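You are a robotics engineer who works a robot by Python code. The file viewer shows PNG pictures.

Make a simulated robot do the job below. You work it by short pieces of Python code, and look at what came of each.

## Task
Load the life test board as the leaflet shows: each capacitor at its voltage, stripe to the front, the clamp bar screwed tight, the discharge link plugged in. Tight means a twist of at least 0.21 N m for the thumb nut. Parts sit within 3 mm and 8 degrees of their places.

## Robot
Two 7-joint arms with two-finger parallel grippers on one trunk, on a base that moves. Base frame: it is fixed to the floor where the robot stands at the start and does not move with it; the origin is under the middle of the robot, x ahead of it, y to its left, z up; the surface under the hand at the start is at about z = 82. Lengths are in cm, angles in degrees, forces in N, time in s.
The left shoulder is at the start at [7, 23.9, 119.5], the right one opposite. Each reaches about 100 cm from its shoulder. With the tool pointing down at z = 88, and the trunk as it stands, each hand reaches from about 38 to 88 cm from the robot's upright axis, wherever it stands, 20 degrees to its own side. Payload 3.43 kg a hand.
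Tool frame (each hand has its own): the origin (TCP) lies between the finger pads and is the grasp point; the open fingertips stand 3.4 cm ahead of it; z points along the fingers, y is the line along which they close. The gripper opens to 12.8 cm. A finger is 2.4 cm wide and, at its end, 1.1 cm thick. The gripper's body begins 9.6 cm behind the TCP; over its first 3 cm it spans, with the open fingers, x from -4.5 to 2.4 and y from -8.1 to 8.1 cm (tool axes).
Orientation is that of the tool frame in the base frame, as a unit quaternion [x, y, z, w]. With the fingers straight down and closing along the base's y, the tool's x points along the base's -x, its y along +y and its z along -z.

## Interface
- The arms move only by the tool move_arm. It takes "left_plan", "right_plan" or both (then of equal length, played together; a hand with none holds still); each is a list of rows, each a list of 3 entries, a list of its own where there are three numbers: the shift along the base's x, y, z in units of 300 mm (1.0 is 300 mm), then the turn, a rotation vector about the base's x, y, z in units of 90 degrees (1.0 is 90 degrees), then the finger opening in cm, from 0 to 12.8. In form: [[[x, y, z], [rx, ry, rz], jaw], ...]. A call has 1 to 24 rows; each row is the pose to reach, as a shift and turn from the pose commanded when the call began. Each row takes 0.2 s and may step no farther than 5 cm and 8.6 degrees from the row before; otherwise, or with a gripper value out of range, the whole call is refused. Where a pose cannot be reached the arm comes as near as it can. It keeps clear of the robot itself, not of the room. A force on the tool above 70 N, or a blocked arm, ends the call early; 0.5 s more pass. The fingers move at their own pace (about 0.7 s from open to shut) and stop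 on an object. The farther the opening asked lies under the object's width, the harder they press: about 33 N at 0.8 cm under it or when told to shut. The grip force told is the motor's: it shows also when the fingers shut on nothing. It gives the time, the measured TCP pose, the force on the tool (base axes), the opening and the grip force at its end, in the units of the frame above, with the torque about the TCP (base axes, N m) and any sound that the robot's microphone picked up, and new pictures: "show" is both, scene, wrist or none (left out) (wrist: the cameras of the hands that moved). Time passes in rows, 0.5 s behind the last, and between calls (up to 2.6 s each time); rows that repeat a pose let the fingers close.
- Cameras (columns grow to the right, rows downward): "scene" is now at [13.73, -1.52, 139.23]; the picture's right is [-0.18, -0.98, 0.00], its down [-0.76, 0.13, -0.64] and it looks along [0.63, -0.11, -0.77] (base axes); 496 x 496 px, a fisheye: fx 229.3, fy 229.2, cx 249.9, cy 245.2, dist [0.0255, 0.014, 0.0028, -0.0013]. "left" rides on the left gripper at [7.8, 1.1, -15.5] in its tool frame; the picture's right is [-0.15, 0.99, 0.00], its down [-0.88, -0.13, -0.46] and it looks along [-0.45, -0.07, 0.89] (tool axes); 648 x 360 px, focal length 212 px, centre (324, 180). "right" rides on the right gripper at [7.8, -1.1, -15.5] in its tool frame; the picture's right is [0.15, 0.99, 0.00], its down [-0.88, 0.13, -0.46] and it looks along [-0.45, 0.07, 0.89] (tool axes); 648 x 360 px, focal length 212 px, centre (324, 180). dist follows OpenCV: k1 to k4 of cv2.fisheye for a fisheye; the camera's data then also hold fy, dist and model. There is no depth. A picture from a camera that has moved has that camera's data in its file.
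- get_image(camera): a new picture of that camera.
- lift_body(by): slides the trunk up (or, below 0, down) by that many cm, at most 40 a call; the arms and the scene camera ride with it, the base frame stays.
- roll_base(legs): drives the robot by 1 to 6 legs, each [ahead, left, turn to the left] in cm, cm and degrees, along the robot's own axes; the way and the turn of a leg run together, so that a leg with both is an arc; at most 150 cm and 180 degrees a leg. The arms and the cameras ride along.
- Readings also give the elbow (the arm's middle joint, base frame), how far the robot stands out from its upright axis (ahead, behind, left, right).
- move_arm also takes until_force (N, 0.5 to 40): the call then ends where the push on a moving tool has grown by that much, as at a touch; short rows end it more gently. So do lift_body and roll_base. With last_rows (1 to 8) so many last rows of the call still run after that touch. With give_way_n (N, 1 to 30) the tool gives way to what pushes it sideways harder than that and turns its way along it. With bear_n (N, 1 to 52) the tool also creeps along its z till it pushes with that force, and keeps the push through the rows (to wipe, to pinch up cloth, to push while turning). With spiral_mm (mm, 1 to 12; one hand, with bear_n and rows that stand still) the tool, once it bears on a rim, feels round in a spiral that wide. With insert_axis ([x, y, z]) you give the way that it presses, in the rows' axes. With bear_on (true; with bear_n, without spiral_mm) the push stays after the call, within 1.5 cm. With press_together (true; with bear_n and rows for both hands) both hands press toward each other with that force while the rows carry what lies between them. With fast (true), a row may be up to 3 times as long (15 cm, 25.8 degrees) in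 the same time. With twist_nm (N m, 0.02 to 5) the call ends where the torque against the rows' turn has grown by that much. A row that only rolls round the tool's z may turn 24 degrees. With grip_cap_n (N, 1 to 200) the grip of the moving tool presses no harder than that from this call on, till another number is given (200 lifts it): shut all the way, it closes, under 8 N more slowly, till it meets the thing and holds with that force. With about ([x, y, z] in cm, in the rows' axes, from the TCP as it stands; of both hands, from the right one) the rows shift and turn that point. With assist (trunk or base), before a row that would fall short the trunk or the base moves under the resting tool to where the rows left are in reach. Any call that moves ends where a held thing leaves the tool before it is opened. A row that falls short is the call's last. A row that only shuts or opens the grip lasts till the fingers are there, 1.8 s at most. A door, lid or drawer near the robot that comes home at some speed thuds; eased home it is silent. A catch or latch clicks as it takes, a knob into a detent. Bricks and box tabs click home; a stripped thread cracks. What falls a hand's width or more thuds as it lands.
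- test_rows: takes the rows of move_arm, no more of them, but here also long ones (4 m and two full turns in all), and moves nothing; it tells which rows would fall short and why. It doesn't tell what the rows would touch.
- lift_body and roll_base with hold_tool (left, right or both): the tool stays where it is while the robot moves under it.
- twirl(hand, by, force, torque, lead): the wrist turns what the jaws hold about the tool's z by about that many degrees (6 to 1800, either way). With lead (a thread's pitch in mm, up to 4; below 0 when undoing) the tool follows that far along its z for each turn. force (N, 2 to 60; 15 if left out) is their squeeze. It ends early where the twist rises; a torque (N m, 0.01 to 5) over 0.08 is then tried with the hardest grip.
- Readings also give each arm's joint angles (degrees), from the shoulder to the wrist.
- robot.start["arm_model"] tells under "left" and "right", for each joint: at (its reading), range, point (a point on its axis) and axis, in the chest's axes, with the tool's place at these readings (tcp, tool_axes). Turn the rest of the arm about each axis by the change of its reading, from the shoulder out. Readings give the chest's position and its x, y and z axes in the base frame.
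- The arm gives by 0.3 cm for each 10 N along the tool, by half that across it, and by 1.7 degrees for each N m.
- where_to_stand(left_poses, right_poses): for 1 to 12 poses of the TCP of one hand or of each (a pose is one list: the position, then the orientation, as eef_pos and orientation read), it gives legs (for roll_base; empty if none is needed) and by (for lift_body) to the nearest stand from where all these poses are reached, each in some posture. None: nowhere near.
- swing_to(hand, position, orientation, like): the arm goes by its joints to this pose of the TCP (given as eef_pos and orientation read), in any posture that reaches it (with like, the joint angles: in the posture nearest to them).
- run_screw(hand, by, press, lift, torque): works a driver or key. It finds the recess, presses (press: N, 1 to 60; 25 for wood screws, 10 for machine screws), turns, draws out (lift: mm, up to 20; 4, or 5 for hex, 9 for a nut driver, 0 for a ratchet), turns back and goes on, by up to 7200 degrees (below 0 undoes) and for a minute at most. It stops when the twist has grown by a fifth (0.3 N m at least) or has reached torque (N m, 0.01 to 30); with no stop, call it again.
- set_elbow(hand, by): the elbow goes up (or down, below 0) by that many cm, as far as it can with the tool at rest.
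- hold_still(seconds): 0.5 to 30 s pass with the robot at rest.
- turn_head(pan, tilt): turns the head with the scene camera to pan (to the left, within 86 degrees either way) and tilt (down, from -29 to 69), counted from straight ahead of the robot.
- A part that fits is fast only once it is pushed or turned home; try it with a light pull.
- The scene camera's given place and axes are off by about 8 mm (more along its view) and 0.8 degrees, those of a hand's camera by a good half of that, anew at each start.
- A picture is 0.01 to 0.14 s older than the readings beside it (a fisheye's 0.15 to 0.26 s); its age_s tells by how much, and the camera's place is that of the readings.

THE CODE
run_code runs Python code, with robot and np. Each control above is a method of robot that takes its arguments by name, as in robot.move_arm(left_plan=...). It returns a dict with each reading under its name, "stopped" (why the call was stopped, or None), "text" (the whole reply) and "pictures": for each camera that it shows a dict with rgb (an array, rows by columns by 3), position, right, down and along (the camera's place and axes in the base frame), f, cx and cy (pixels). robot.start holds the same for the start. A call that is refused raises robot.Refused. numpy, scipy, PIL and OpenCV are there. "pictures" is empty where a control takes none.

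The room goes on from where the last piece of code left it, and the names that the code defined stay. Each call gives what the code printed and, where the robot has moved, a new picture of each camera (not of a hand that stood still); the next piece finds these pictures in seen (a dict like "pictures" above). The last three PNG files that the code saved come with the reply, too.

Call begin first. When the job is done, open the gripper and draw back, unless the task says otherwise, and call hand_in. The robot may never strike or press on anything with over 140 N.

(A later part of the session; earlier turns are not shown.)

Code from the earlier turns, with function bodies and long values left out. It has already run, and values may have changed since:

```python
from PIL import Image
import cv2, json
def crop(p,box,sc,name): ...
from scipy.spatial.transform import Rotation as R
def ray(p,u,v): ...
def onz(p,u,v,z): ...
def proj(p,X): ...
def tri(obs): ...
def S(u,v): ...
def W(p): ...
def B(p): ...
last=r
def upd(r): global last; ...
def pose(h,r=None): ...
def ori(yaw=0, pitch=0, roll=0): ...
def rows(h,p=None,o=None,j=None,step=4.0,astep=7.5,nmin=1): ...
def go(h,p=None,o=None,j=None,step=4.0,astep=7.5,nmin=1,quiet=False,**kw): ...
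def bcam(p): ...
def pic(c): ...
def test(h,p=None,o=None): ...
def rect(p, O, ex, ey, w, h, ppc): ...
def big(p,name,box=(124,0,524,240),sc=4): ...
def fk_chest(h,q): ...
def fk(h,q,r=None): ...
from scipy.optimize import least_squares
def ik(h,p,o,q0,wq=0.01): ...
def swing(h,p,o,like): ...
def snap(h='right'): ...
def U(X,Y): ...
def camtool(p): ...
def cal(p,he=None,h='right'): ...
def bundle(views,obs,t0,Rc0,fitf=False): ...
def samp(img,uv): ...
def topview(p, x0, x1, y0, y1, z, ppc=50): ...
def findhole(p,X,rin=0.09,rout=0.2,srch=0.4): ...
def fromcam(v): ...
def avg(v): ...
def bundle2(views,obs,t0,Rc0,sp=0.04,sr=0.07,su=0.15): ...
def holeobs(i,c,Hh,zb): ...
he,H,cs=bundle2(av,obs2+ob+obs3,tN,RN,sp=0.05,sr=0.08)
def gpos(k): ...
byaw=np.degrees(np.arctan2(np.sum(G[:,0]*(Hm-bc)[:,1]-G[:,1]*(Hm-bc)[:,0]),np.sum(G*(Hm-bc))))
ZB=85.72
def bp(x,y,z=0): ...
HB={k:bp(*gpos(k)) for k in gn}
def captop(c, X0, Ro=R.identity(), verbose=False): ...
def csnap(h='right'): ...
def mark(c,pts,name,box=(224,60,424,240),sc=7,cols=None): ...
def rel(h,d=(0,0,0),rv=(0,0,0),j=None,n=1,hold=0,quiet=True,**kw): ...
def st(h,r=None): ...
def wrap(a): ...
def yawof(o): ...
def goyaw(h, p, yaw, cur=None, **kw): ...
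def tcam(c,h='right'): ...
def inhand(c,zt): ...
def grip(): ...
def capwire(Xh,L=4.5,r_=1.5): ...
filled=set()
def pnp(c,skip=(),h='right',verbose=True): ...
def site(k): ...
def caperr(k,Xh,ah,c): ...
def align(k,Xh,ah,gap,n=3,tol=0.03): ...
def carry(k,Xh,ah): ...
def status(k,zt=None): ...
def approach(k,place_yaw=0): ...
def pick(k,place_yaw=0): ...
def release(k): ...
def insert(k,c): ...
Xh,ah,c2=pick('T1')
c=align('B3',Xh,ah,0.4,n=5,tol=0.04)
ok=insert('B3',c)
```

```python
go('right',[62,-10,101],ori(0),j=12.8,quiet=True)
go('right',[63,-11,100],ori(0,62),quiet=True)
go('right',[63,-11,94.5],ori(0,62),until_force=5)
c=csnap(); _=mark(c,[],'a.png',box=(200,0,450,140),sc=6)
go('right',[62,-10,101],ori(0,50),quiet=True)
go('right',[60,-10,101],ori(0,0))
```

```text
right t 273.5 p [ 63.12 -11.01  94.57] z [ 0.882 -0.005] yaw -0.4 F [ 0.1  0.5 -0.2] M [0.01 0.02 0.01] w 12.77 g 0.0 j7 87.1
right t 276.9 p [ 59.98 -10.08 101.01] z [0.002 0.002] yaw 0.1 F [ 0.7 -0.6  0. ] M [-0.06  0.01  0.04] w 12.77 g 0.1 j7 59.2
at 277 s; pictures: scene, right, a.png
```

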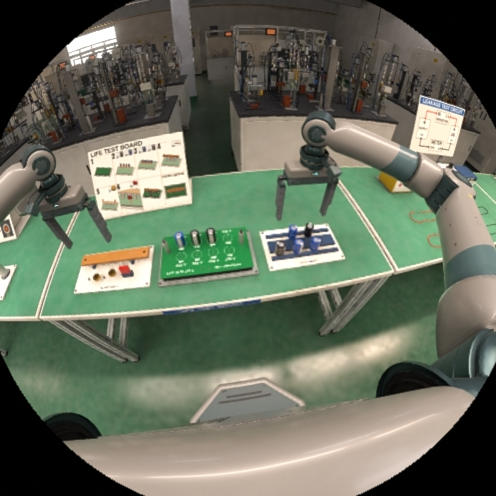

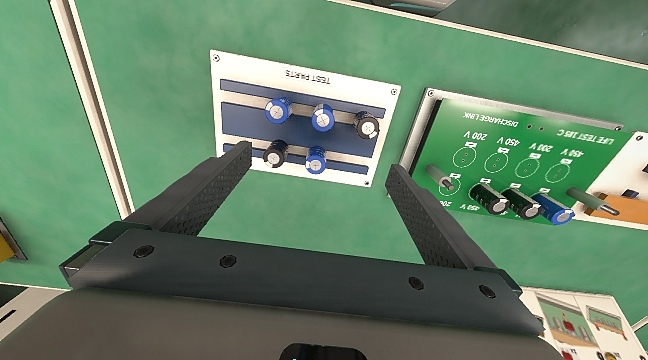

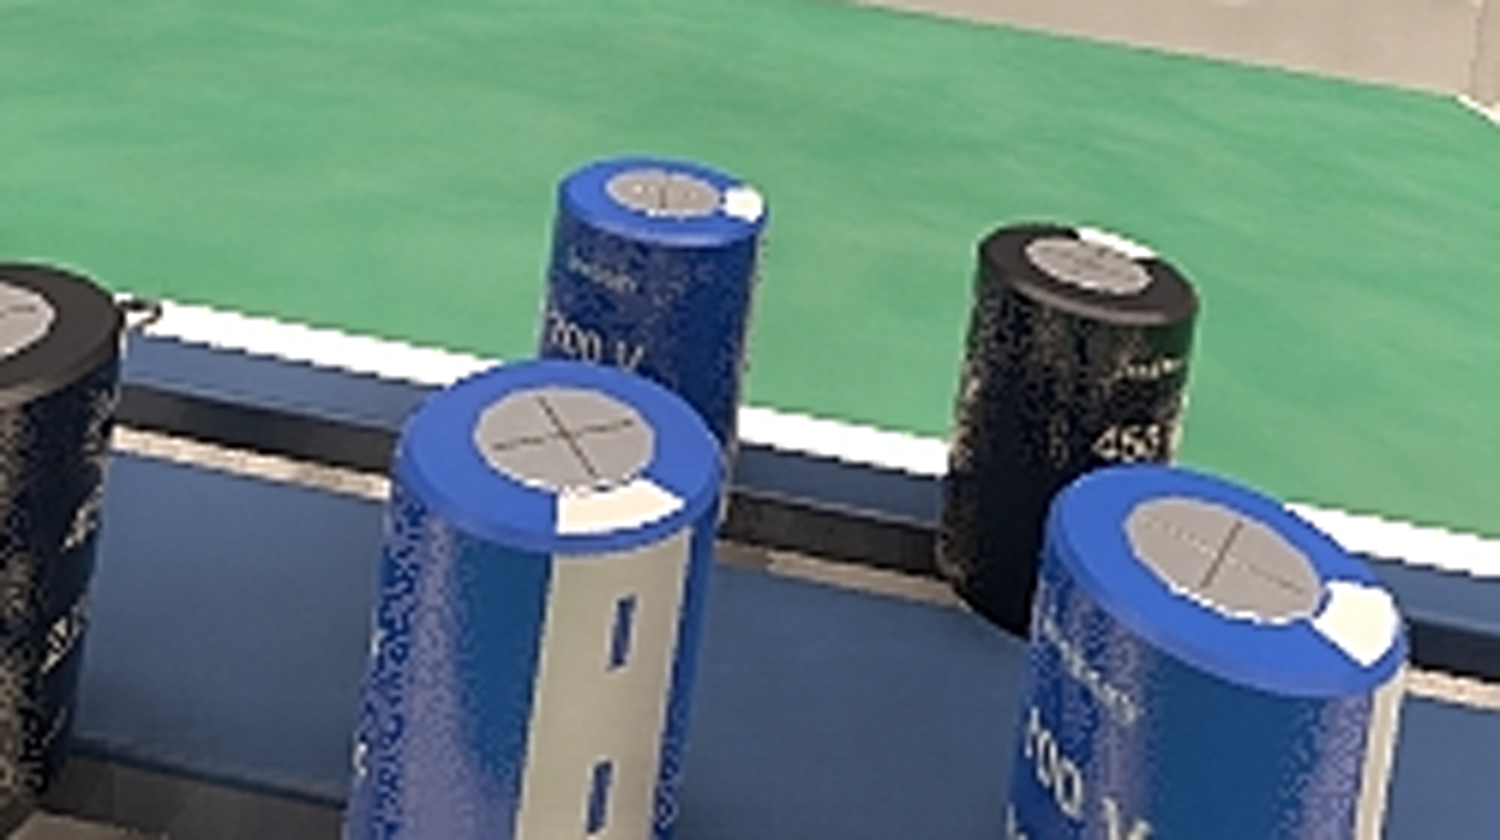

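```python
PP=25; BX0,BX1,BY0,BY1=52.,72.,5.,35.
def hp(im):
    g=im.astype(np.float32)[...,0]*0.5+im.astype(np.float32)[...,2]*0.5
    return cv2.GaussianBlur(g,(0,0),1.0)-cv2.GaussianBlur(g,(0,0),8)
stack=[hp(topview(cs[i],BX0,BX1,BY0,BY1,ZB,PP)) for i in list(range(7))+list(range(12,24))]
REF=np.median(np.array(stack),0).astype(np.float32)
Image.fromarray(np.clip(128+REF*1.5,0,255).astype(np.uint8)).resize((1200,800)).save('b.png')
LM=[bp(-6.0,y) for y in (7.8,2.6,-2.6,-7.8)]+[bp(5.5,y) for y in (7.8,2.6,-2.6,-7.8)]+[bp(-8.5,y) for y in (10.5,8,5.5,-4,-6.5,-9)]
def lmobs(c):
    im=hp(topview(c,BX0,BX1,BY0,BY1,ZB,PP)); out=[]
    for X in LM:
        uv=proj(c,X)[0]
        if not(15<uv[0]<633 and 8<uv[1]<225): continue
        r_=int(round((BX1-X[0])*PP)); c_=int(round((BY1-X[1])*PP)); a,b,s_=16,32,8
        T=REF[r_-a:r_+a,c_-b:c_+b]; m=cv2.matchTemplate(im[r_-a-s_:r_+a+s_,c_-b-s_:c_+b+s_],T,cv2.TM_CCOEFF_NORMED)
        i,j=np.unravel_index(m.argmax(),m.shape)
        if m.max()<0.8 or i in (0,2*s_) or j in (0,2*s_): continue
        di=i-s_+0.5*(m[i-1,j]-m[i+1,j])/(m[i-1,j]-2*m[i,j]+m[i+1,j]); dj=j-s_+0.5*(m[i,j-1]-m[i,j+1])/(m[i,j-1]-2*m[i,j]+m[i,j+1])
        out.append((X,proj(c,X+[-di/PP,-dj/PP,0])[0]))
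    return out
def pnp(c,skip=(),h='right',verbose=True):
    c0=c
    for it in range(2):
        Hh={k:v for k,v in HB.items() if k[:2] not in filled and k[:2] not in skip}
        o,out=holeobs(0,c,Hh,ZB); lo=lmobs(c)
        if len(o)+len(lo)<3: print('pnp: too few marks'); return c0
        X=np.array([HB[k[1]] for k in o]+[l[0] for l in lo]); uv=np.array([k[2:] for k in o]+[l[1] for l in lo])
        def mk(x):
            q=dict(c0); q['tp']=c0['tp']+x[:3]; q['to']=R.from_rotvec(x[3:],degrees=True)*c0['to']; return cal(q,h=h)
        s_=least_squares(lambda x:np.r_[(proj(mk(x),X)-uv).ravel()/0.15,x[:3]/0.06,x[3:]/0.1],np.zeros(6),loss='soft_l1'); c=mk(s_.x)
    if verbose: print('pnp n',len(o),len(lo),'corr',s_.x.round(2),'rms %.2f'%(np.sqrt(np.mean(s_.fun[:-6]**2))*0.15))
    return c
def job(t,k,py=0):
    global Xh,ah,c
    Xh,ah,c2=pick(t,py)
    _=mark(tcam(c2),capwire(Xh,4.5,1.48),'a.png',box=(284,130,364,210),sc=8)
    carry(k,Xh,ah)
    c=align(k,Xh,ah,0.4,n=5,tol=0.04)
    ok=insert(k,c); print(ok)
    if ok: release(k)
    return ok
job('T6','B4')
```

```text
T6 grasp yaw 34.527181567032784
hover [ 57.757 -10.117  88.12 ] -145.4 52.8 0.830 0.010 d [-0.023  0.061 -4.968]
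down [ 57.763 -10.104  88.12 ] -145.6 51.9 0.831 0.009 tool [-0.043  0.038  1.081] tilt [ 0.093 -0.089]
right t 286.0 p [ 57.74 -10.29  89.16] z [ 0.003 -0.001] yaw 34.6 F [-0.  -0.7  1.6] M [ 0.02 -0.06  0.05] w 2.85 g 30.3 j7 25.7
vertical in tool [0.002 0.003 1.   ]
in hand [-0.031  0.058  1.053] stripe 0.5 wd 52.3 ri 0.830 q 0.010
right t 289.6 p [ 57.68 -10.16 100.25] z [ 0.001 -0.002] yaw 34.6 F [-0.1 -0.4  0. ] M [0.02 0.02 0.05] w 2.85 g 30.9 j7 27.0
right t 294.6 p [65.55 11.82 93.19] z [ 0.002 -0.002] yaw -0.1 F [-0.   0.3 -0.2] M [ 0.    0.   -0.03] w 2.85 g 30.9 j7 66.8
pnp n 10 10 corr [-0.06  0.06 -0.01  0.03 -0.07  0.02] rms 0.08
err [-0.04  -0.093 -1.031] yaw -0.01 tilt [-0.044  0.114]
pnp n 10 10 corr [-0.04  0.01  0.07  0.06 -0.04 -0.01] rms 0.07
err [ 0.005 -0.025 -0.009] yaw -0.01 tilt [-0.049  0.098]
right t 298.9 p [65.57 11.97 91.63] z [ 0.002 -0.002] yaw -0.1 F [-0.4 -0.8  0.2] M [-0.   -0.01 -0.01] w 2.85 g 30.5 j7 66.5
   >> stopped in row 9 (right hand): the force on the tool changed by as much as was asked; the commanded pose now lies on the row's line, as far along as the tool got
in hand [-0.045  0.059  1.053] stripe 0.5 wd 51.4 ri 0.834 q 0.006
  gap 0.53 err [-0.065 -0.006] yaw 0.0 tilt [ 0.15 -0.3 ] F [ 1.1 -1.6 -0.2] M [-0.15 -0.03  0.  ]
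in hand [-0.044  0.059  1.053] stripe 0.4 wd 51.5 ri 0.834 q 0.006
  gap 0.05 err [-0.033 -0.006] yaw -0.0 tilt [ 0.16 -0.36] F [-0.2 -2.7  9.7] M [-0.15  0.03 -0.02]
right t 306.4 p [65.51 11.88 91.08] z [-0.002 -0.002] yaw -0.2 F [-3.  -4.5 27. ] M [-0.21  0.07 -0.02] w 2.85 g 30.6 j7 65.7
in hand [-0.046  0.061  1.053] stripe 0.5 wd 51.3 ri 0.833 q 0.007
  gap -0.05 err [-0.033 -0.019] yaw 0.0 tilt [ 0.07 -0.11] F [-3.7 -5.  28.5] M [-0.15  0.09 -0.01]
False
at 307 s; pictures: scene, right, b.png, a.png
```

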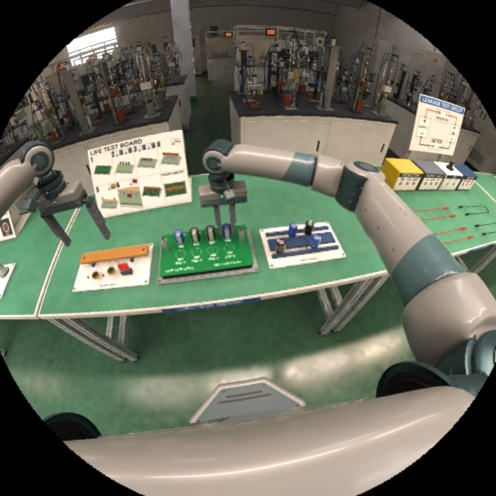

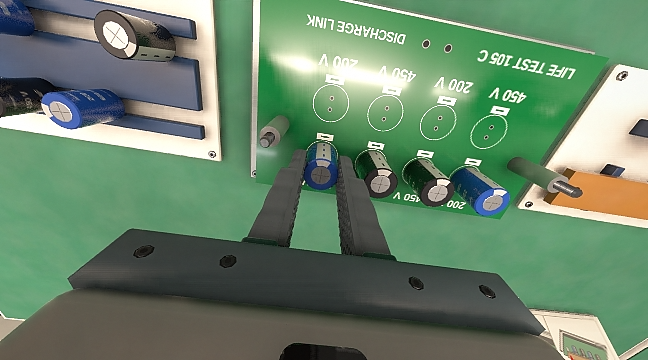

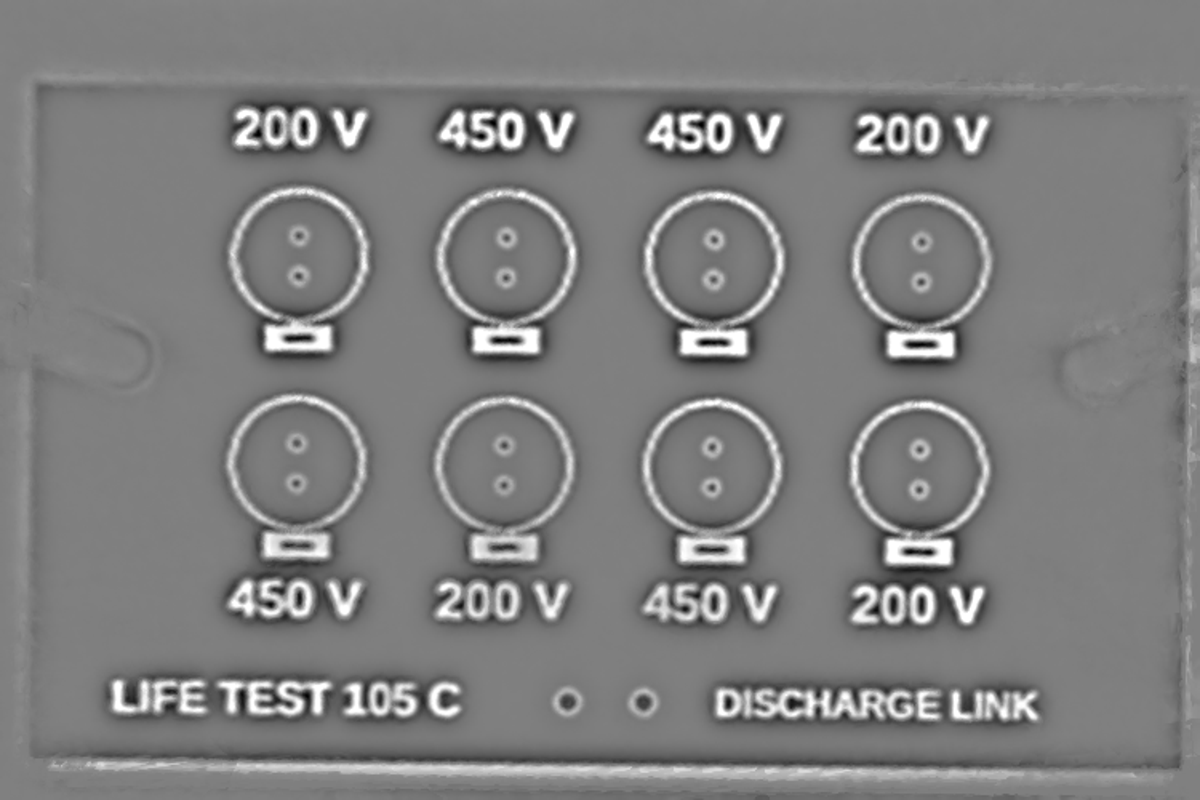

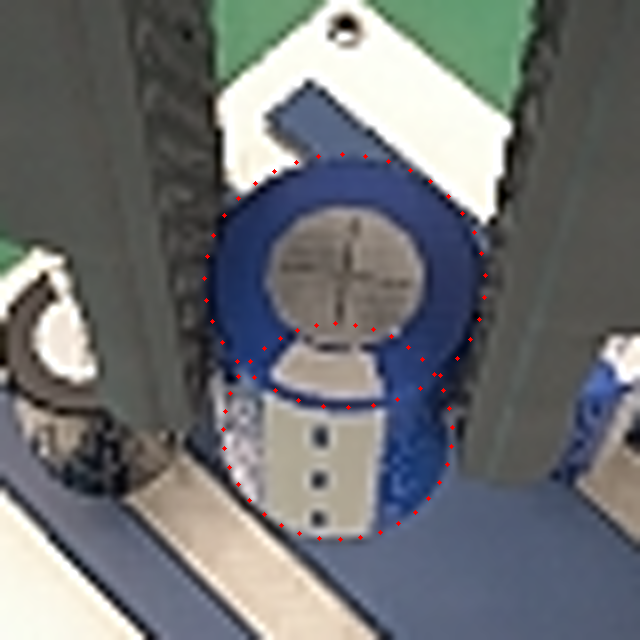

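```python
def upd(r):
    global last
    last=r
    for l in r['text'].split('\n'):
        if 'heard' in l: heard.append(l); print('   **',r['time_s'],l)
    return r
heard=[]
rel('right',[0,0,0.6],n=5,hold=2,quiet=False)
for k in range(5):
    rel('right',[0,0,0.1],n=2,hold=3)
    f=B(last['right_ft_force']); print(f,pose('right')[0])
    if f[2]<-3: break
c,g,d=status('B4')
```

```text
right t 308.4 p [65.51 11.88 91.08] z [-0.002 -0.   ] yaw -0.2 F [-1.8 -3.6 15.2] M [-0.14 -0.06 -0.05] w 2.85 g 30.5 j7 65.9
[-1.788 -3.331 14.5  ] [65.505 11.879 91.08 ]
[-2.267 -2.999 13.   ] [65.505 11.879 91.08 ]
[-1.282 -2.993  9.5  ] [65.505 11.879 91.08 ]
[-2.326 -3.354  7.9  ] [65.505 11.879 91.08 ]
[-1.056 -1.793  5.8  ] [65.505 11.879 91.08 ]
in hand [-0.044  0.061  1.053] stripe 0.5 wd 51.3 ri 0.833 q 0.007
  gap -0.05 err [-0.03  -0.018] yaw 0.1 tilt [ 0.03 -0.22] F [-1.1 -2.6  6.2] M [-0.06 -0.04 -0.02]
at 314 s; pictures: scene
```

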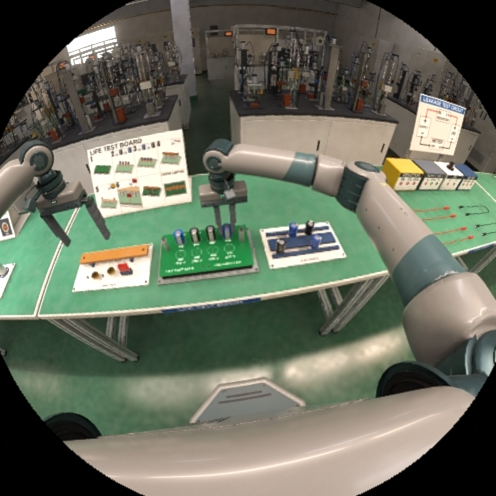

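```python
for k in range(7):
    rel('right',[0,0,0.1],n=2,hold=3)
    f=B(last['right_ft_force']); print(f,pose('right')[0])
    if f[2]<-3: break
c,g,d=status('B4')
```

```text
[ 0.235 -1.979  3.3  ] [65.509 11.87  91.08 ]
[-0.562 -2.887  4.6  ] [65.509 11.87  91.08 ]
[-0.1   -0.265 -0.2  ] [65.518 11.874 91.08 ]
[-0.265  0.1   -3.3  ] [65.518 11.874 91.08 ]
in hand [-0.043  0.063  1.053] stripe 0.5 wd 51.4 ri 0.835 q 0.005
  gap -0.05 err [-0.027 -0.018] yaw 0.0 tilt [-0.05 -0.29] F [-1.1  0.4 -2.9] M [ 0.02 -0.06  0.  ]
at 319 s; pictures: scene
```

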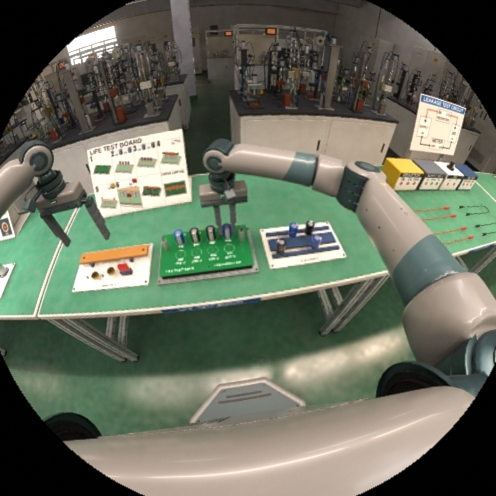

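```python
def release(k):
    fz=B(upd(robot.hold_still(seconds=0.6))['right_ft_force'])[2]
    if abs(fz)>2: rel('right',[0,0,min(1.0,(fz-1)*0.04)],n=4)
    rel('right',j=3.7,hold=3); filled.add(k)
    c=pnp(csnap(),verbose=False); X,a,wd,ri,q=captop(c,site(k)+[0,0,4.5]); print(k,'released: off',(X-site(k))[:2],'stripe %.1f'%wrap(a-180-byaw),'ri %.3f'%ri)
    r=rel('right',[0,0,7],n=6,until_force=5)
    return c
def insert(k,c):
    heard.clear()
    d,dy,tilt=caperr(k,Xh,ah,c)
    rel('right',[d[0],d[1],-1.0],n=14,until_force=4)
    c,g,d=status(k)
    if np.hypot(*d[:2])>0.03 and g>0.35: rel('right',[d[0],d[1],0],n=2)
    r=rel('right',[0,0,-1.0],n=14,until_force=13)
    c,g,d=status(k)
    if g>0.4: print('NOT IN'); return False
    fz=B(last['right_ft_force'])[2]
    r=rel('right',[0,0,-(max(g,0)+max(0.1,(19-fz)*0.045))],n=14,until_force=20,quiet=False)
    c,g,d=status(k)
    return any('snap' in h for h in heard) and g<0.12
release('B4')
job('T3','F1')
```

```text
B4 released: off [0.033 0.012] stripe -0.0 ri 0.832
T3 grasp yaw 149.82777828338442
hover [ 64.016 -16.257  88.12 ] -30.3 52.1 0.829 0.009 d [ 0.086 -0.003 -4.836]
down [ 64.033 -16.283  88.12 ] -30.8 51.5 0.835 0.006 tool [-0.006  0.051  1.124] tilt [0.01 0.17]
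right t 338.8 p [ 64.   -16.19  89.05] z [0. 0.] yaw 149.9 F [ 0.  -0.1  0.1] M [0.02 0.01 0.02] w 2.86 g 32.3 j7 -104.2
vertical in tool [-0.001 -0.001  1.   ]
in hand [0.024 0.061 1.074] stripe 0.7 wd 51.9 ri 0.832 q 0.008
right t 342.6 p [ 64.14 -16.34 100.12] z [-0.002 -0.002] yaw 150.0 F [-0.7  0.2 -1.9] M [ 0.03 -0.02  0.02] w 2.86 g 31.9 j7 -103.6
right t 350.4 p [60.36 27.67 93.27] z [-0.005  0.003] yaw 0.1 F [0.5 0.7 0.3] M [ 0.03 -0.03  0.  ] w 2.86 g 31.9 j7 77.1
pnp n 8 11 corr [-0.01 -0.12  0.03 -0.14 -0.    0.01] rms 0.06
err [ 0.088 -0.039 -1.126] yaw 0.18 tilt [-0.055 -0.252]
pnp n 8 10 corr [-0.04 -0.03  0.06 -0.04  0.01 -0.01] rms 0.07
err [-0.002 -0.006  0.022] yaw 0.17 tilt [ 0.029 -0.3  ]
right t 354.9 p [60.61 27.59 91.79] z [-0.004  0.001] yaw 0.1 F [ 0.6 -0.9  1.6] M [-0.04 -0.02  0.01] w 2.86 g 32.2 j7 76.6
   >> stopped in row 10 (right hand): the force on the tool changed by as much as was asked; the commanded pose now lies on the row's line, as far along as the tool got
in hand [0.014 0.063 1.074] stripe 0.7 wd 52.0 ri 0.842 q 0.008
  gap 0.51 err [-0.042  0.016] yaw 0.2 tilt [-0.02 -0.3 ] F [ 0.7 -0.9  0.4] M [-0.02 -0.01  0.01]
right t 359.3 p [60.52 27.61 91.33] z [-0.006  0.001] yaw 0.1 F [ 0.3 -0.2 -3.3] M [-0.    0.01  0.01] w 2.86 g 32.3 j7 76.5
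   >> stopped in row 14 (right hand): the force on the tool changed by as much as was asked; the commanded pose now lies on the row's line, as far along as the tool got
in hand [0.014 0.063 1.074] stripe 0.7 wd 52.0 ri 0.841 q 0.009
  gap 0.08 err [-0.037  0.015] yaw 0.2 tilt [ 0.07 -0.39] F [ 0.1 -1.3 -2.4] M [-0.04  0.01  0.  ]
   ** 362.8 heard: snap
right t 362.8 p [60.53 27.53 91.22] z [-0.002  0.002] yaw 0.1 F [-0.8 -1.8 14.6] M [-0.09  0.03  0.01] w 2.86 g 32.6 j7 76.3
   >> heard: snap
in hand [0.012 0.063 1.074] stripe 0.7 wd 51.9 ri 0.841 q 0.009
  gap -0.07 err [-0.039  0.013] yaw 0.2 tilt [ 0.03 -0.15] F [-0.9 -2.7 14.6] M [-0.1  -0.    0.01]
True
F1 released: off [ 0.022 -0.016] stripe -0.1 ri 0.838
at 371 s; pictures: scene, right, a.png
```

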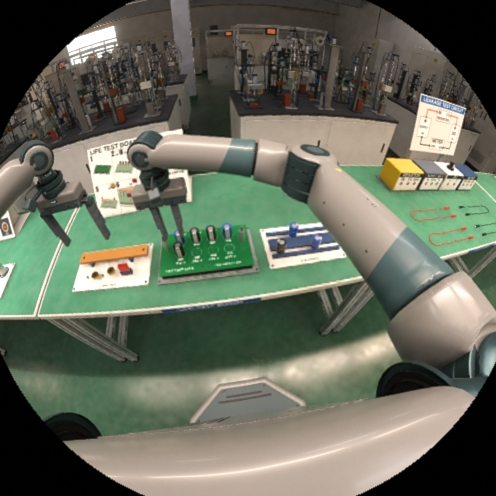

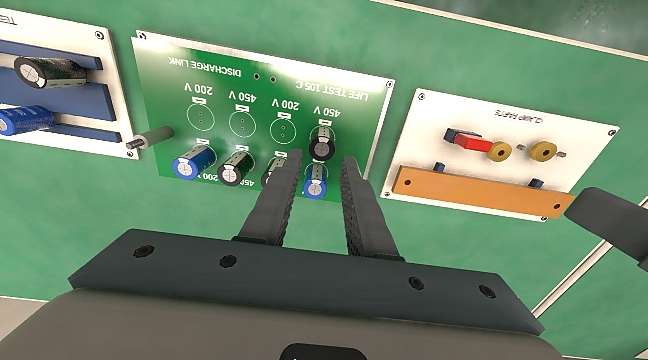

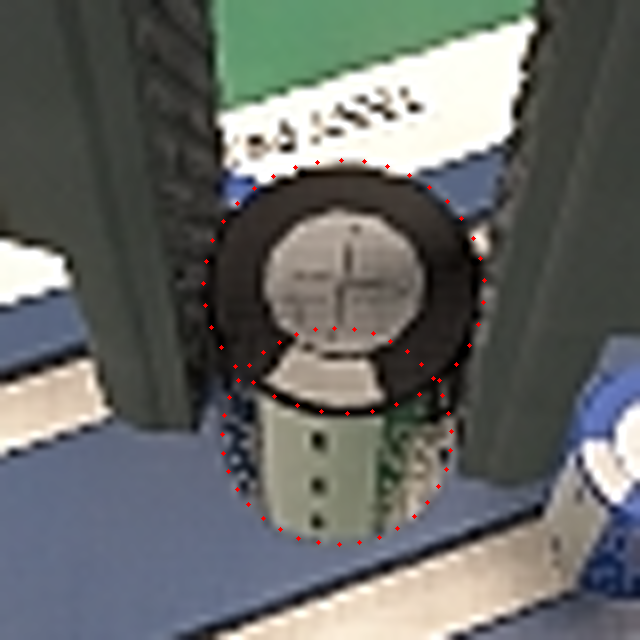

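```python
job('T7','F2')
```

```text
T7 grasp yaw 59.76396739454097
hover [ 57.642 -16.132  88.12 ] -120.8 51.6 0.825 0.005 d [-0.143 -0.106 -4.958]
down [ 57.748 -16.098  88.12 ] -120.5 51.7 0.825 0.006 tool [-0.019  0.031  1.039] tilt [-0.133 -0.188]
right t 381.8 p [ 57.68 -16.19  89.02] z [0.001 0.001] yaw 59.6 F [ 0.1  0.  -0.7] M [-0.02  0.02  0.04] w 2.85 g 32.1 j7 -6.4
vertical in tool [-0.     0.001  1.   ]
in hand [-0.001  0.06   0.999] stripe 0.1 wd 51.6 ri 0.826 q 0.006
right t 385.3 p [ 57.75 -16.22 100.11] z [0.001 0.001] yaw 59.6 F [-0.   0.5 -1.2] M [0.01 0.02 0.05] w 2.85 g 32.1 j7 -5.2
right t 391.1 p [60.24 22.5  93.22] z [0.002 0.   ] yaw -0.3 F [ 0.5 -0.3  0.1] M [ 0.02  0.01 -0.01] w 2.85 g 31.8 j7 77.9
pnp n 6 10 corr [-0.03 -0.02  0.01 -0.02  0.02  0.02] rms 0.06
err [ 0.153 -0.15  -1.097] yaw -0.20 tilt [-0.024  0.071]
pnp n 6 10 corr [-0.09 -0.    0.06 -0.05  0.02 -0.06] rms 0.09
err [ 0.036  0.012 -0.038] yaw 0.30 tilt [ 0.009 -0.08 ]
right t 395.8 p [60.26 22.27 91.59] z [0. 0.] yaw -0.7 F [-0.1 -0.5 -0.7] M [-0.04  0.01  0.02] w 2.85 g 32.6 j7 77.8
   >> stopped in row 10 (right hand): the force on the tool changed by as much as was asked; the commanded pose now lies on the row's line, as far along as the tool got
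in hand [-0.006  0.059  0.999] stripe 0.4 wd 51.8 ri 0.838 q 0.008
  gap 0.53 err [0.045 0.012] yaw 0.6 tilt [ 0.07 -0.02] F [-0.2 -0.6 -0.9] M [-0.01 -0.   -0.02]
   ** 400.2 heard: snap
right t 400.2 p [60.41 22.35 91.23] z [-0.002 -0.   ] yaw -0.7 F [-0.1  0.7 -6. ] M [-0.03  0.04  0.01] w 2.85 g 32.2 j7 77.6
   >> heard: snap
   >> stopped in row 14 (right hand): the force on the tool changed by as much as was asked; the commanded pose now lies on the row's line, as far along as the tool got
in hand [-0.006  0.059  0.999] stripe 0.3 wd 51.8 ri 0.838 q 0.009
  gap 0.03 err [-0.028  0.012] yaw 0.5 tilt [ 0.07 -0.1 ] F [ 0.2  1.  -5.7] M [0.   0.01 0.06]
right t 403.7 p [60.43 22.44 91.16] z [ 0.    -0.002] yaw -0.7 F [-1.  -3.2 15.6] M [-0.11  0.09  0.02] w 2.85 g 32.8 j7 77.2
in hand [-0.005  0.06   0.999] stripe 0.3 wd 51.9 ri 0.838 q 0.008
  gap -0.06 err [-0.035  0.007] yaw 0.5 tilt [0.11 0.  ] F [-0.7 -3.4 16.7] M [-0.11  0.07  0.02]
True
F2 released: off [ 0.011 -0.011] stripe -0.2 ri 0.833
at 412 s; pictures: scene, right, a.png
```

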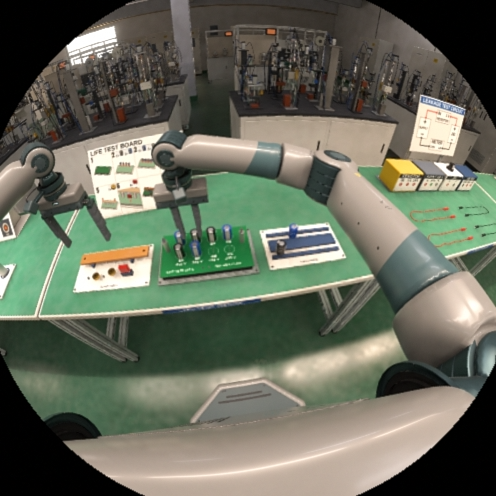

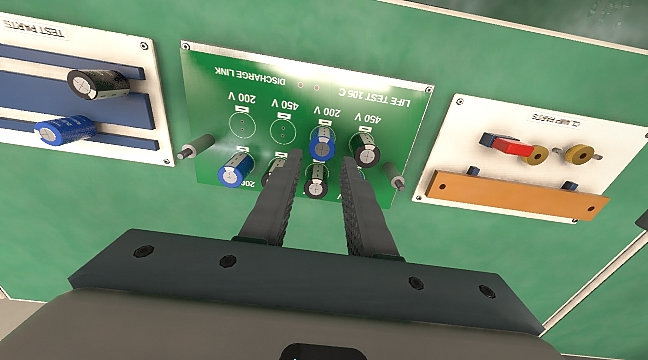

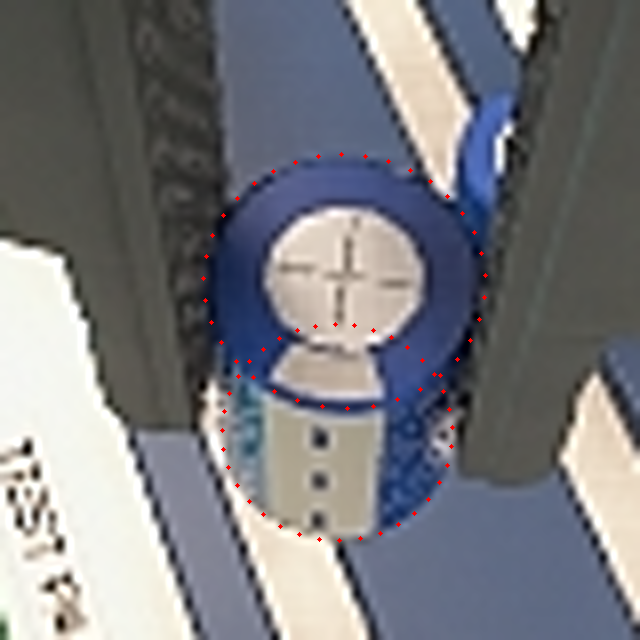

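```python
job('T5','F3',90)
```

```text
T5 grasp yaw -40.469699365093874
hover [57.798 -4.099 88.12 ] 49.3 51.7 0.827 0.007 d [ 0.122 -0.008 -4.838]
down [57.931 -4.221 88.12 ] 49.3 51.6 0.834 0.006 tool [-0.037  0.012  1.246] tilt [-0.113  0.255]
right t 421.0 p [57.93 -4.29 89.36] z [0.001 0.008] yaw -40.1 F [ 0.  -0.1 -0.2] M [-0.01 -0.04  0.  ] w 2.82 g 30.8 j7 105.6
vertical in tool [-0.005 -0.007  1.   ]
in hand [-0.008  0.064  1.261] stripe 91.0 wd 51.2 ri 0.840 q 0.010
right t 424.6 p [ 57.88  -4.15 100.26] z [0.001 0.008] yaw -40.1 F [-0.3 -0.6 -0.6] M [ 0.01 -0.02  0.01] w 2.82 g 31.0 j7 107.8
right t 431.8 p [60.31 17.11 93.54] z [-0.002 -0.003] yaw 90.4 F [-0.  -0.2  0.1] M [-0.    0.01  0.01] w 2.82 g 30.0 j7 -13.7
pnp n 3 8 corr [ 0.04  0.02  0.    0.05 -0.02 -0.02] rms 0.07
err [ 0.003 -0.064 -1.172] yaw 0.13 tilt [ 0.124 -0.136]
pnp n 3 8 corr [ 0.11 -0.13  0.02  0.02 -0.03 -0.02] rms 0.06
err [-0.004 -0.005  0.084] yaw -0.22 tilt [0.214 0.099]
right t 436.6 p [60.37 17.21 91.87] z [ 0.002 -0.004] yaw 90.5 F [ 0.2 -0.2  0.1] M [-0.01  0.   -0.05] w 2.82 g 30.5 j7 -14.1
   >> stopped in row 10 (right hand): the force on the tool changed by as much as was asked; the commanded pose now lies on the row's line, as far along as the tool got
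in hand [0.013 0.071 1.261] stripe 90.7 wd 53.4 ri 0.846 q 0.006
  gap 0.44 err [-0.006  0.07 ] yaw -0.4 tilt [0.25 0.12] F [ 0.4 -0.   0.8] M [ 0.   -0.01 -0.07]
right t 441.0 p [60.38 17.03 91.49] z [ 0.003 -0.007] yaw 90.6 F [ 0.3 -1.  -1.3] M [-0.05 -0.02 -0.04] w 2.82 g 30.6 j7 -14.1
   >> stopped in row 14 (right hand): the force on the tool changed by as much as was asked; the commanded pose now lies on the row's line, as far along as the tool got
in hand [0.01  0.071 1.261] stripe 90.6 wd 52.9 ri 0.848 q 0.008
  gap 0.08 err [-0.004  0.066] yaw -0.5 tilt [0.32 0.1 ] F [ 1.3 -1.  -2.7] M [-0.03 -0.   -0.06]
   ** 444.5 heard: snap
right t 444.5 p [60.21 17.09 91.32] z [ 0.004 -0.009] yaw 90.6 F [-1.7 -2.8 15.4] M [-0.23  0.12 -0.08] w 2.82 g 30.8 j7 -14.4
   >> heard: snap
in hand [0.01  0.075 1.261] stripe 90.7 wd 53.5 ri 0.848 q 0.008
  gap -0.12 err [-0.002  0.061] yaw -0.4 tilt [0.54 0.19] F [-2.  -2.  17.2] M [-0.21  0.09 -0.08]
True
F3 released: off [ 0.005 -0.04 ] stripe -0.3 ri 0.836
at 452 s; pictures: scene, right, a.png
```

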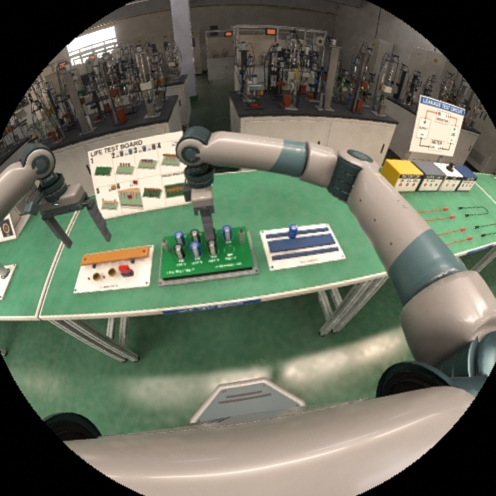

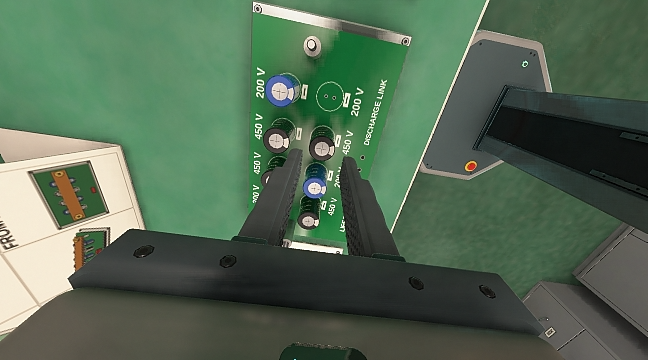

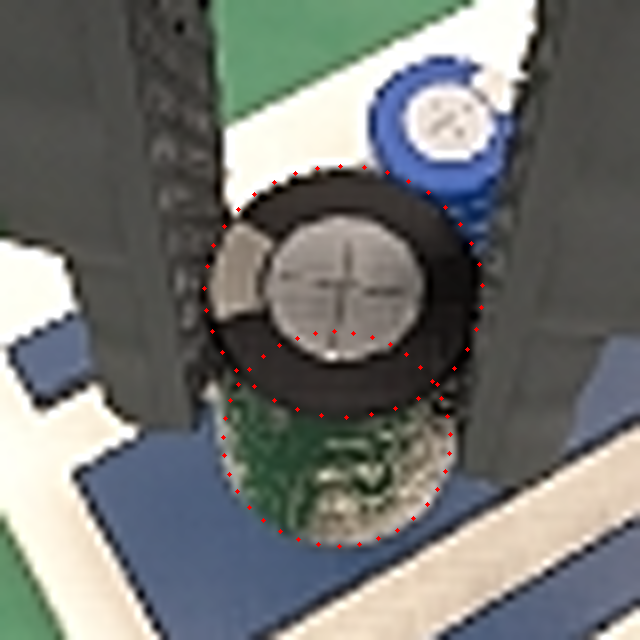

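```python
if job('T2','F4'):
    go('right',[66,20,98],ori(0),j=12.8,quiet=True)
    c=pnp(csnap())
    for k in ['B1','B2','B3','B4','F1','F2','F3','F4']:
        X,a,wd,ri,q=captop(c,site(k)+[0,0,4.5]); print(k,(X-site(k))[:2],'%.1f'%wrap(a-180-byaw),'%.3f'%ri)
    big(c,'a.png')
```

```text
T2 grasp yaw 95.3275900440079
hover [ 64.15 -10.29  88.12] -85.9 51.9 0.821 0.010 d [ 0.096 -0.018 -4.974]
down [ 64.143 -10.249  88.12 ] -85.5 51.8 0.820 0.010 tool [0.021 0.016 1.081] tilt [ 0.072 -0.072]
right t 461.7 p [ 64.13 -10.19  89.3 ] z [ 0.002 -0.001] yaw 95.7 F [-1.5 -0.3  0.6] M [ 0.    0.   -0.01] w 2.87 g 32.2 j7 -43.5
vertical in tool [-0.001  0.001  1.   ]
in hand [0.068 0.063 1.126] stripe 0.8 wd 51.8 ri 0.823 q 0.007
right t 465.3 p [ 64.19 -10.26 100.08] z [ 0.002 -0.001] yaw 95.7 F [-0.4  0.4 -0.3] M [ 0.01  0.02 -0.01] w 2.87 g 32.8 j7 -42.4
right t 471.6 p [60.25 11.98 93.28] z [ 0.004 -0.001] yaw -0.0 F [ 0.5  0.2 -0.4] M [-0.02 -0.02 -0.04] w 2.87 g 32.4 j7 74.6
pnp n 0 10 corr [-0.06  0.07  0.07  0.04  0.03  0.04] rms 0.02
err [ 0.1   -0.067 -1.115] yaw 0.19 tilt [0.026 0.135]
pnp n 0 10 corr [-0.02 -0.    0.    0.    0.01 -0.01] rms 0.02
err [ 0.02   0.003 -0.026] yaw -0.30 tilt [0.12  0.108]
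right t 476.2 p [60.4  11.93 91.91] z [ 0.003 -0.003] yaw 0.5 F [-0.9  0.9  0.5] M [ 0.04 -0.05 -0.01] w 2.87 g 32.4 j7 73.7
   >> stopped in row 10 (right hand): the force on the tool changed by as much as was asked; the commanded pose now lies on the row's line, as far along as the tool got
in hand [0.057 0.061 1.126] stripe 1.0 wd 51.7 ri 0.840 q 0.010
  gap 0.52 err [-0.017 -0.006] yaw -0.1 tilt [0.08 0.13] F [ 1.2 -0.3 -0.6] M [ 0.02 -0.02 -0.01]
right t 480.0 p [60.37 11.92 91.64] z [-0.005 -0.007] yaw 0.5 F [ 0.4 -0.   0.2] M [ 0.04  0.04 -0.01] w 2.87 g 32.3 j7 73.4
   >> stopped in row 14 (right hand): the force on the tool changed by as much as was asked; the commanded pose now lies on the row's line, as far along as the tool got
in hand [0.058 0.061 1.126] stripe 1.0 wd 51.8 ri 0.839 q 0.011
  gap 0.24 err [-0.033 -0.005] yaw -0.1 tilt [ 0.42 -0.16] F [ 0.2 -0.4 -0.5] M [-0.    0.01  0.01]
   ** 483.5 heard: snap
right t 483.5 p [60.4  12.02 91.2 ] z [-0.002 -0.009] yaw 0.5 F [-0.8 -1.7 16. ] M [-0.07  0.12 -0.01] w 2.87 g 32.4 j7 73.1
   >> heard: snap
in hand [0.058 0.06  1.126] stripe 1.1 wd 51.8 ri 0.840 q 0.010
  gap -0.07 err [-0.036 -0.009] yaw -0.1 tilt [ 0.43 -0.11] F [-1.2 -2.  17.3] M [-0.03  0.12 -0.02]
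True
F4 released: off [0.018 0.029] stripe -0.1 ri 0.833
pnp n 0 10 corr [ 0.06 -0.04  0.06 -0.03 -0.02  0.02] rms 0.02
B1 [ 0.077 -0.038] -1.7 0.830
B2 [ 0.005 -0.017] -0.2 0.837
B3 [-0.012  0.   ] 0.1 0.836
B4 [0.025 0.036] 0.9 0.824
F1 [ 0.023 -0.041] -0.6 0.834
F2 [ 0.014 -0.019] -0.3 0.834
F3 [ 0.011 -0.027] 0.1 0.831
F4 [0.022 0.051] 0.5 0.820
at 493 s; pictures: scene, right, a.png
```

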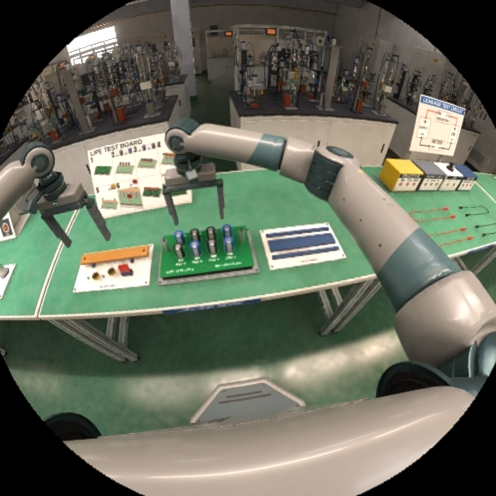

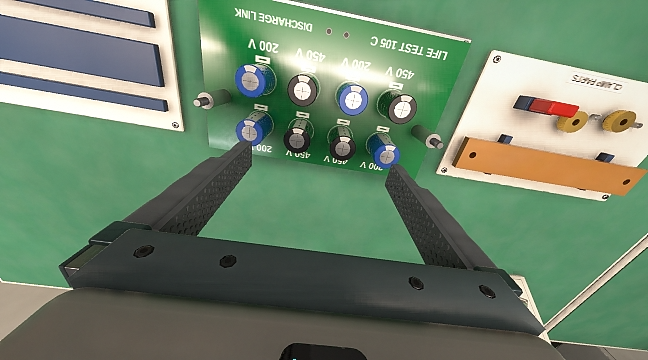

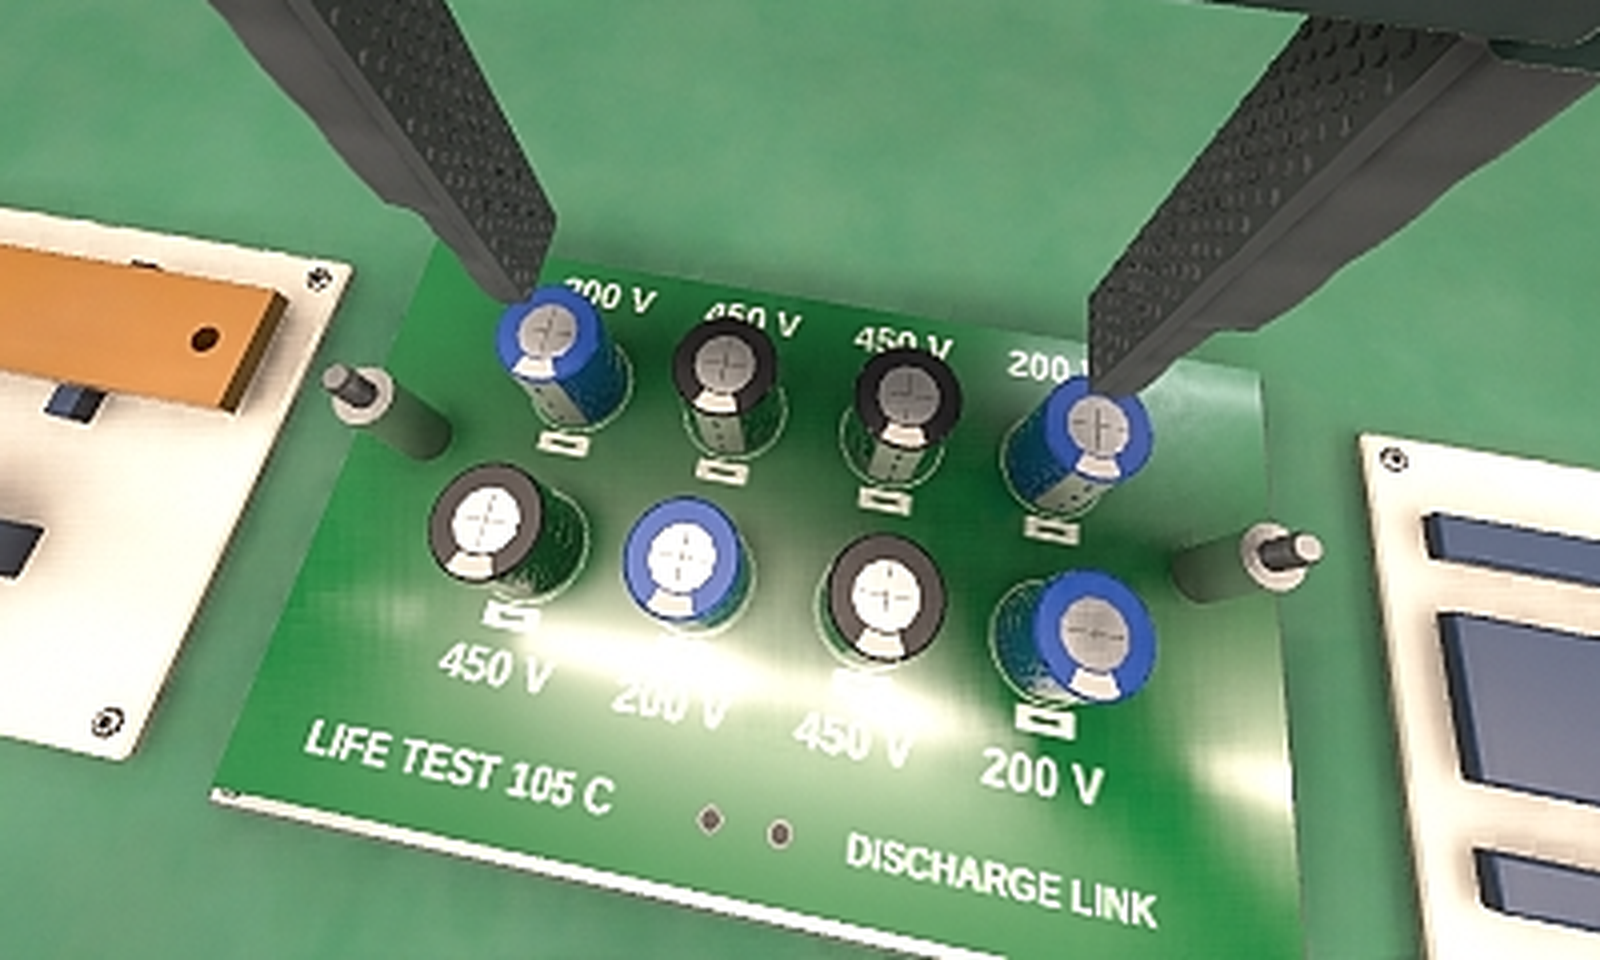

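```python
go('right',[62,19,103],ori(0),quiet=True)
test('left',[45,66,108],ori(25))
go('left',[45,66,108],ori(25))
r=upd(robot.roll_base(legs=[[0,22,0]])); st('right'); print(r['robot x, y, heading'])
go('right',[66,22,99],ori(0),quiet=True)
c=pnp(csnap())
go('right',[64,50,96],ori(0)); k1=csnap(); big(k1,'a.png')
```

```text
every row is in reach
left t 495.2 p [ 44.87  66.01 108.05] z [ 0.001 -0.002] yaw 25.0 F [ 0.6 -0.9  0.4] M [-0.01 -0.02  0.04] w 12.79 g 0.1 j7 58.5
right t 497.4 p [ 62.    41.23 103.13] z [0. 0.] yaw -0.2 F [ 0.5 -0.2  0.3] M [ 0.03  0.   -0.01] w 12.8 g 0.0 j7 75.2
[15.09, 33.35, -24.3]
pnp n 0 11 corr [-0.04 -0.02 -0.   -0.02  0.03 -0.04] rms 0.02
right t 501.9 p [63.77 50.04 95.95] z [-0.003 -0.003] yaw -0.0 F [ 0.5 -0.1  0.1] M [ 0.01 -0.   -0.01] w 12.8 g 0.0 j7 70.8
at 502 s; pictures: scene, right, left, a.png
```

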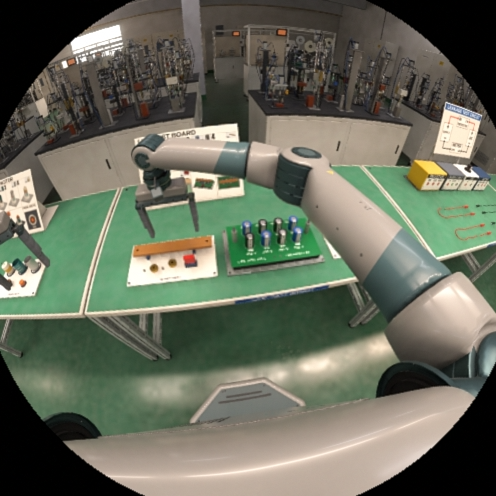

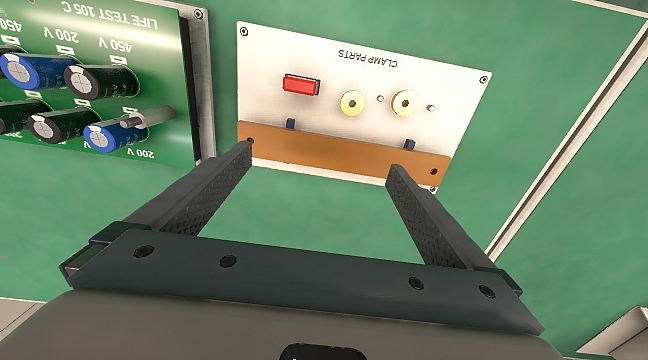

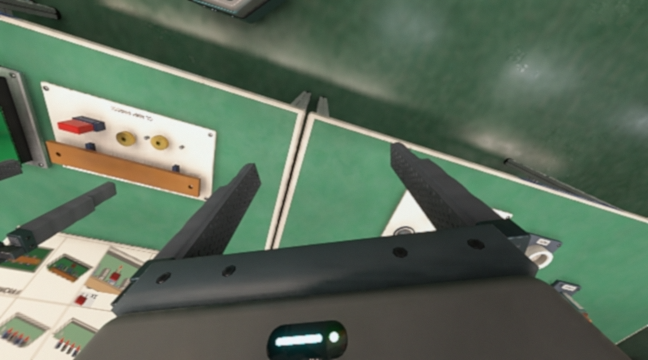

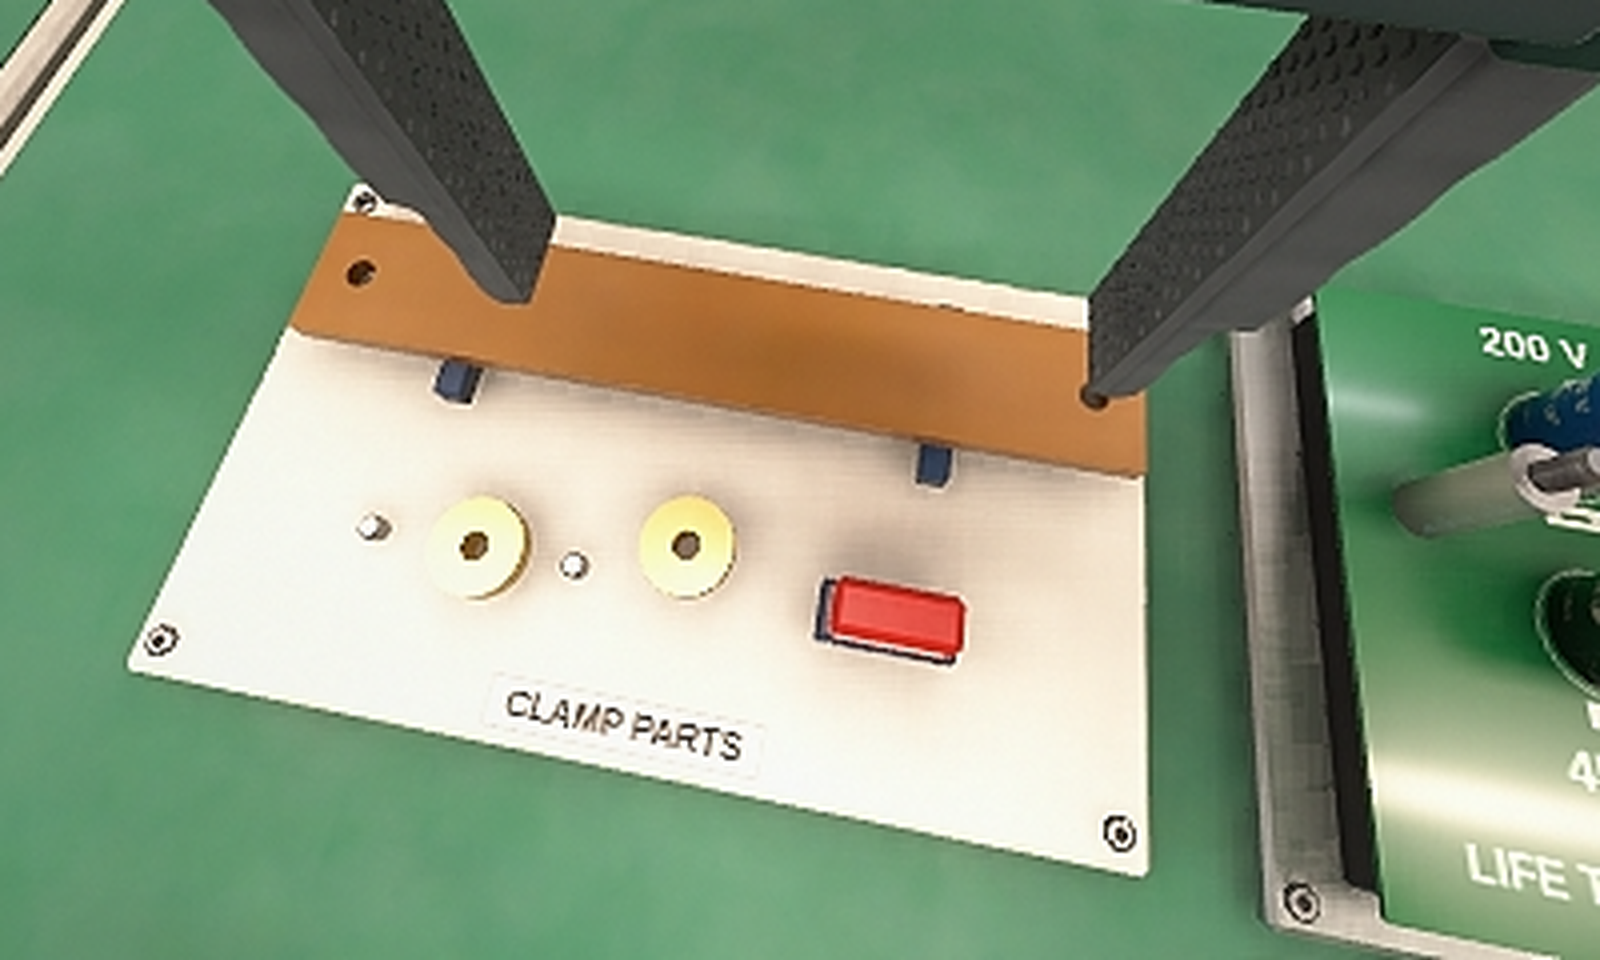

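```python
go('right',[68,50,98],ori(0,-10),quiet=True); k2=csnap(); big(k2,'a.png')
go('right',[60,50,97],ori(90,15),quiet=True); k3=csnap(); big(k3,'b.png')
go('right',[62,50,100],ori(0,30),quiet=True)
go('right',[63,51,94],ori(0,50),until_force=5); k4=csnap(); big(k4,'c.png')
go('right',[62,50,100],ori(0,30),quiet=True)
```

```text
right t 513.9 p [63.18 51.04 94.05] z [0.765 0.   ] yaw 0.1 F [ 0.2 -0.1  0.2] M [ 0.04 -0.01  0.01] w 12.8 g 0.1 j7 98.8
at 516 s; pictures: scene, right, a.png, b.png, c.png
```

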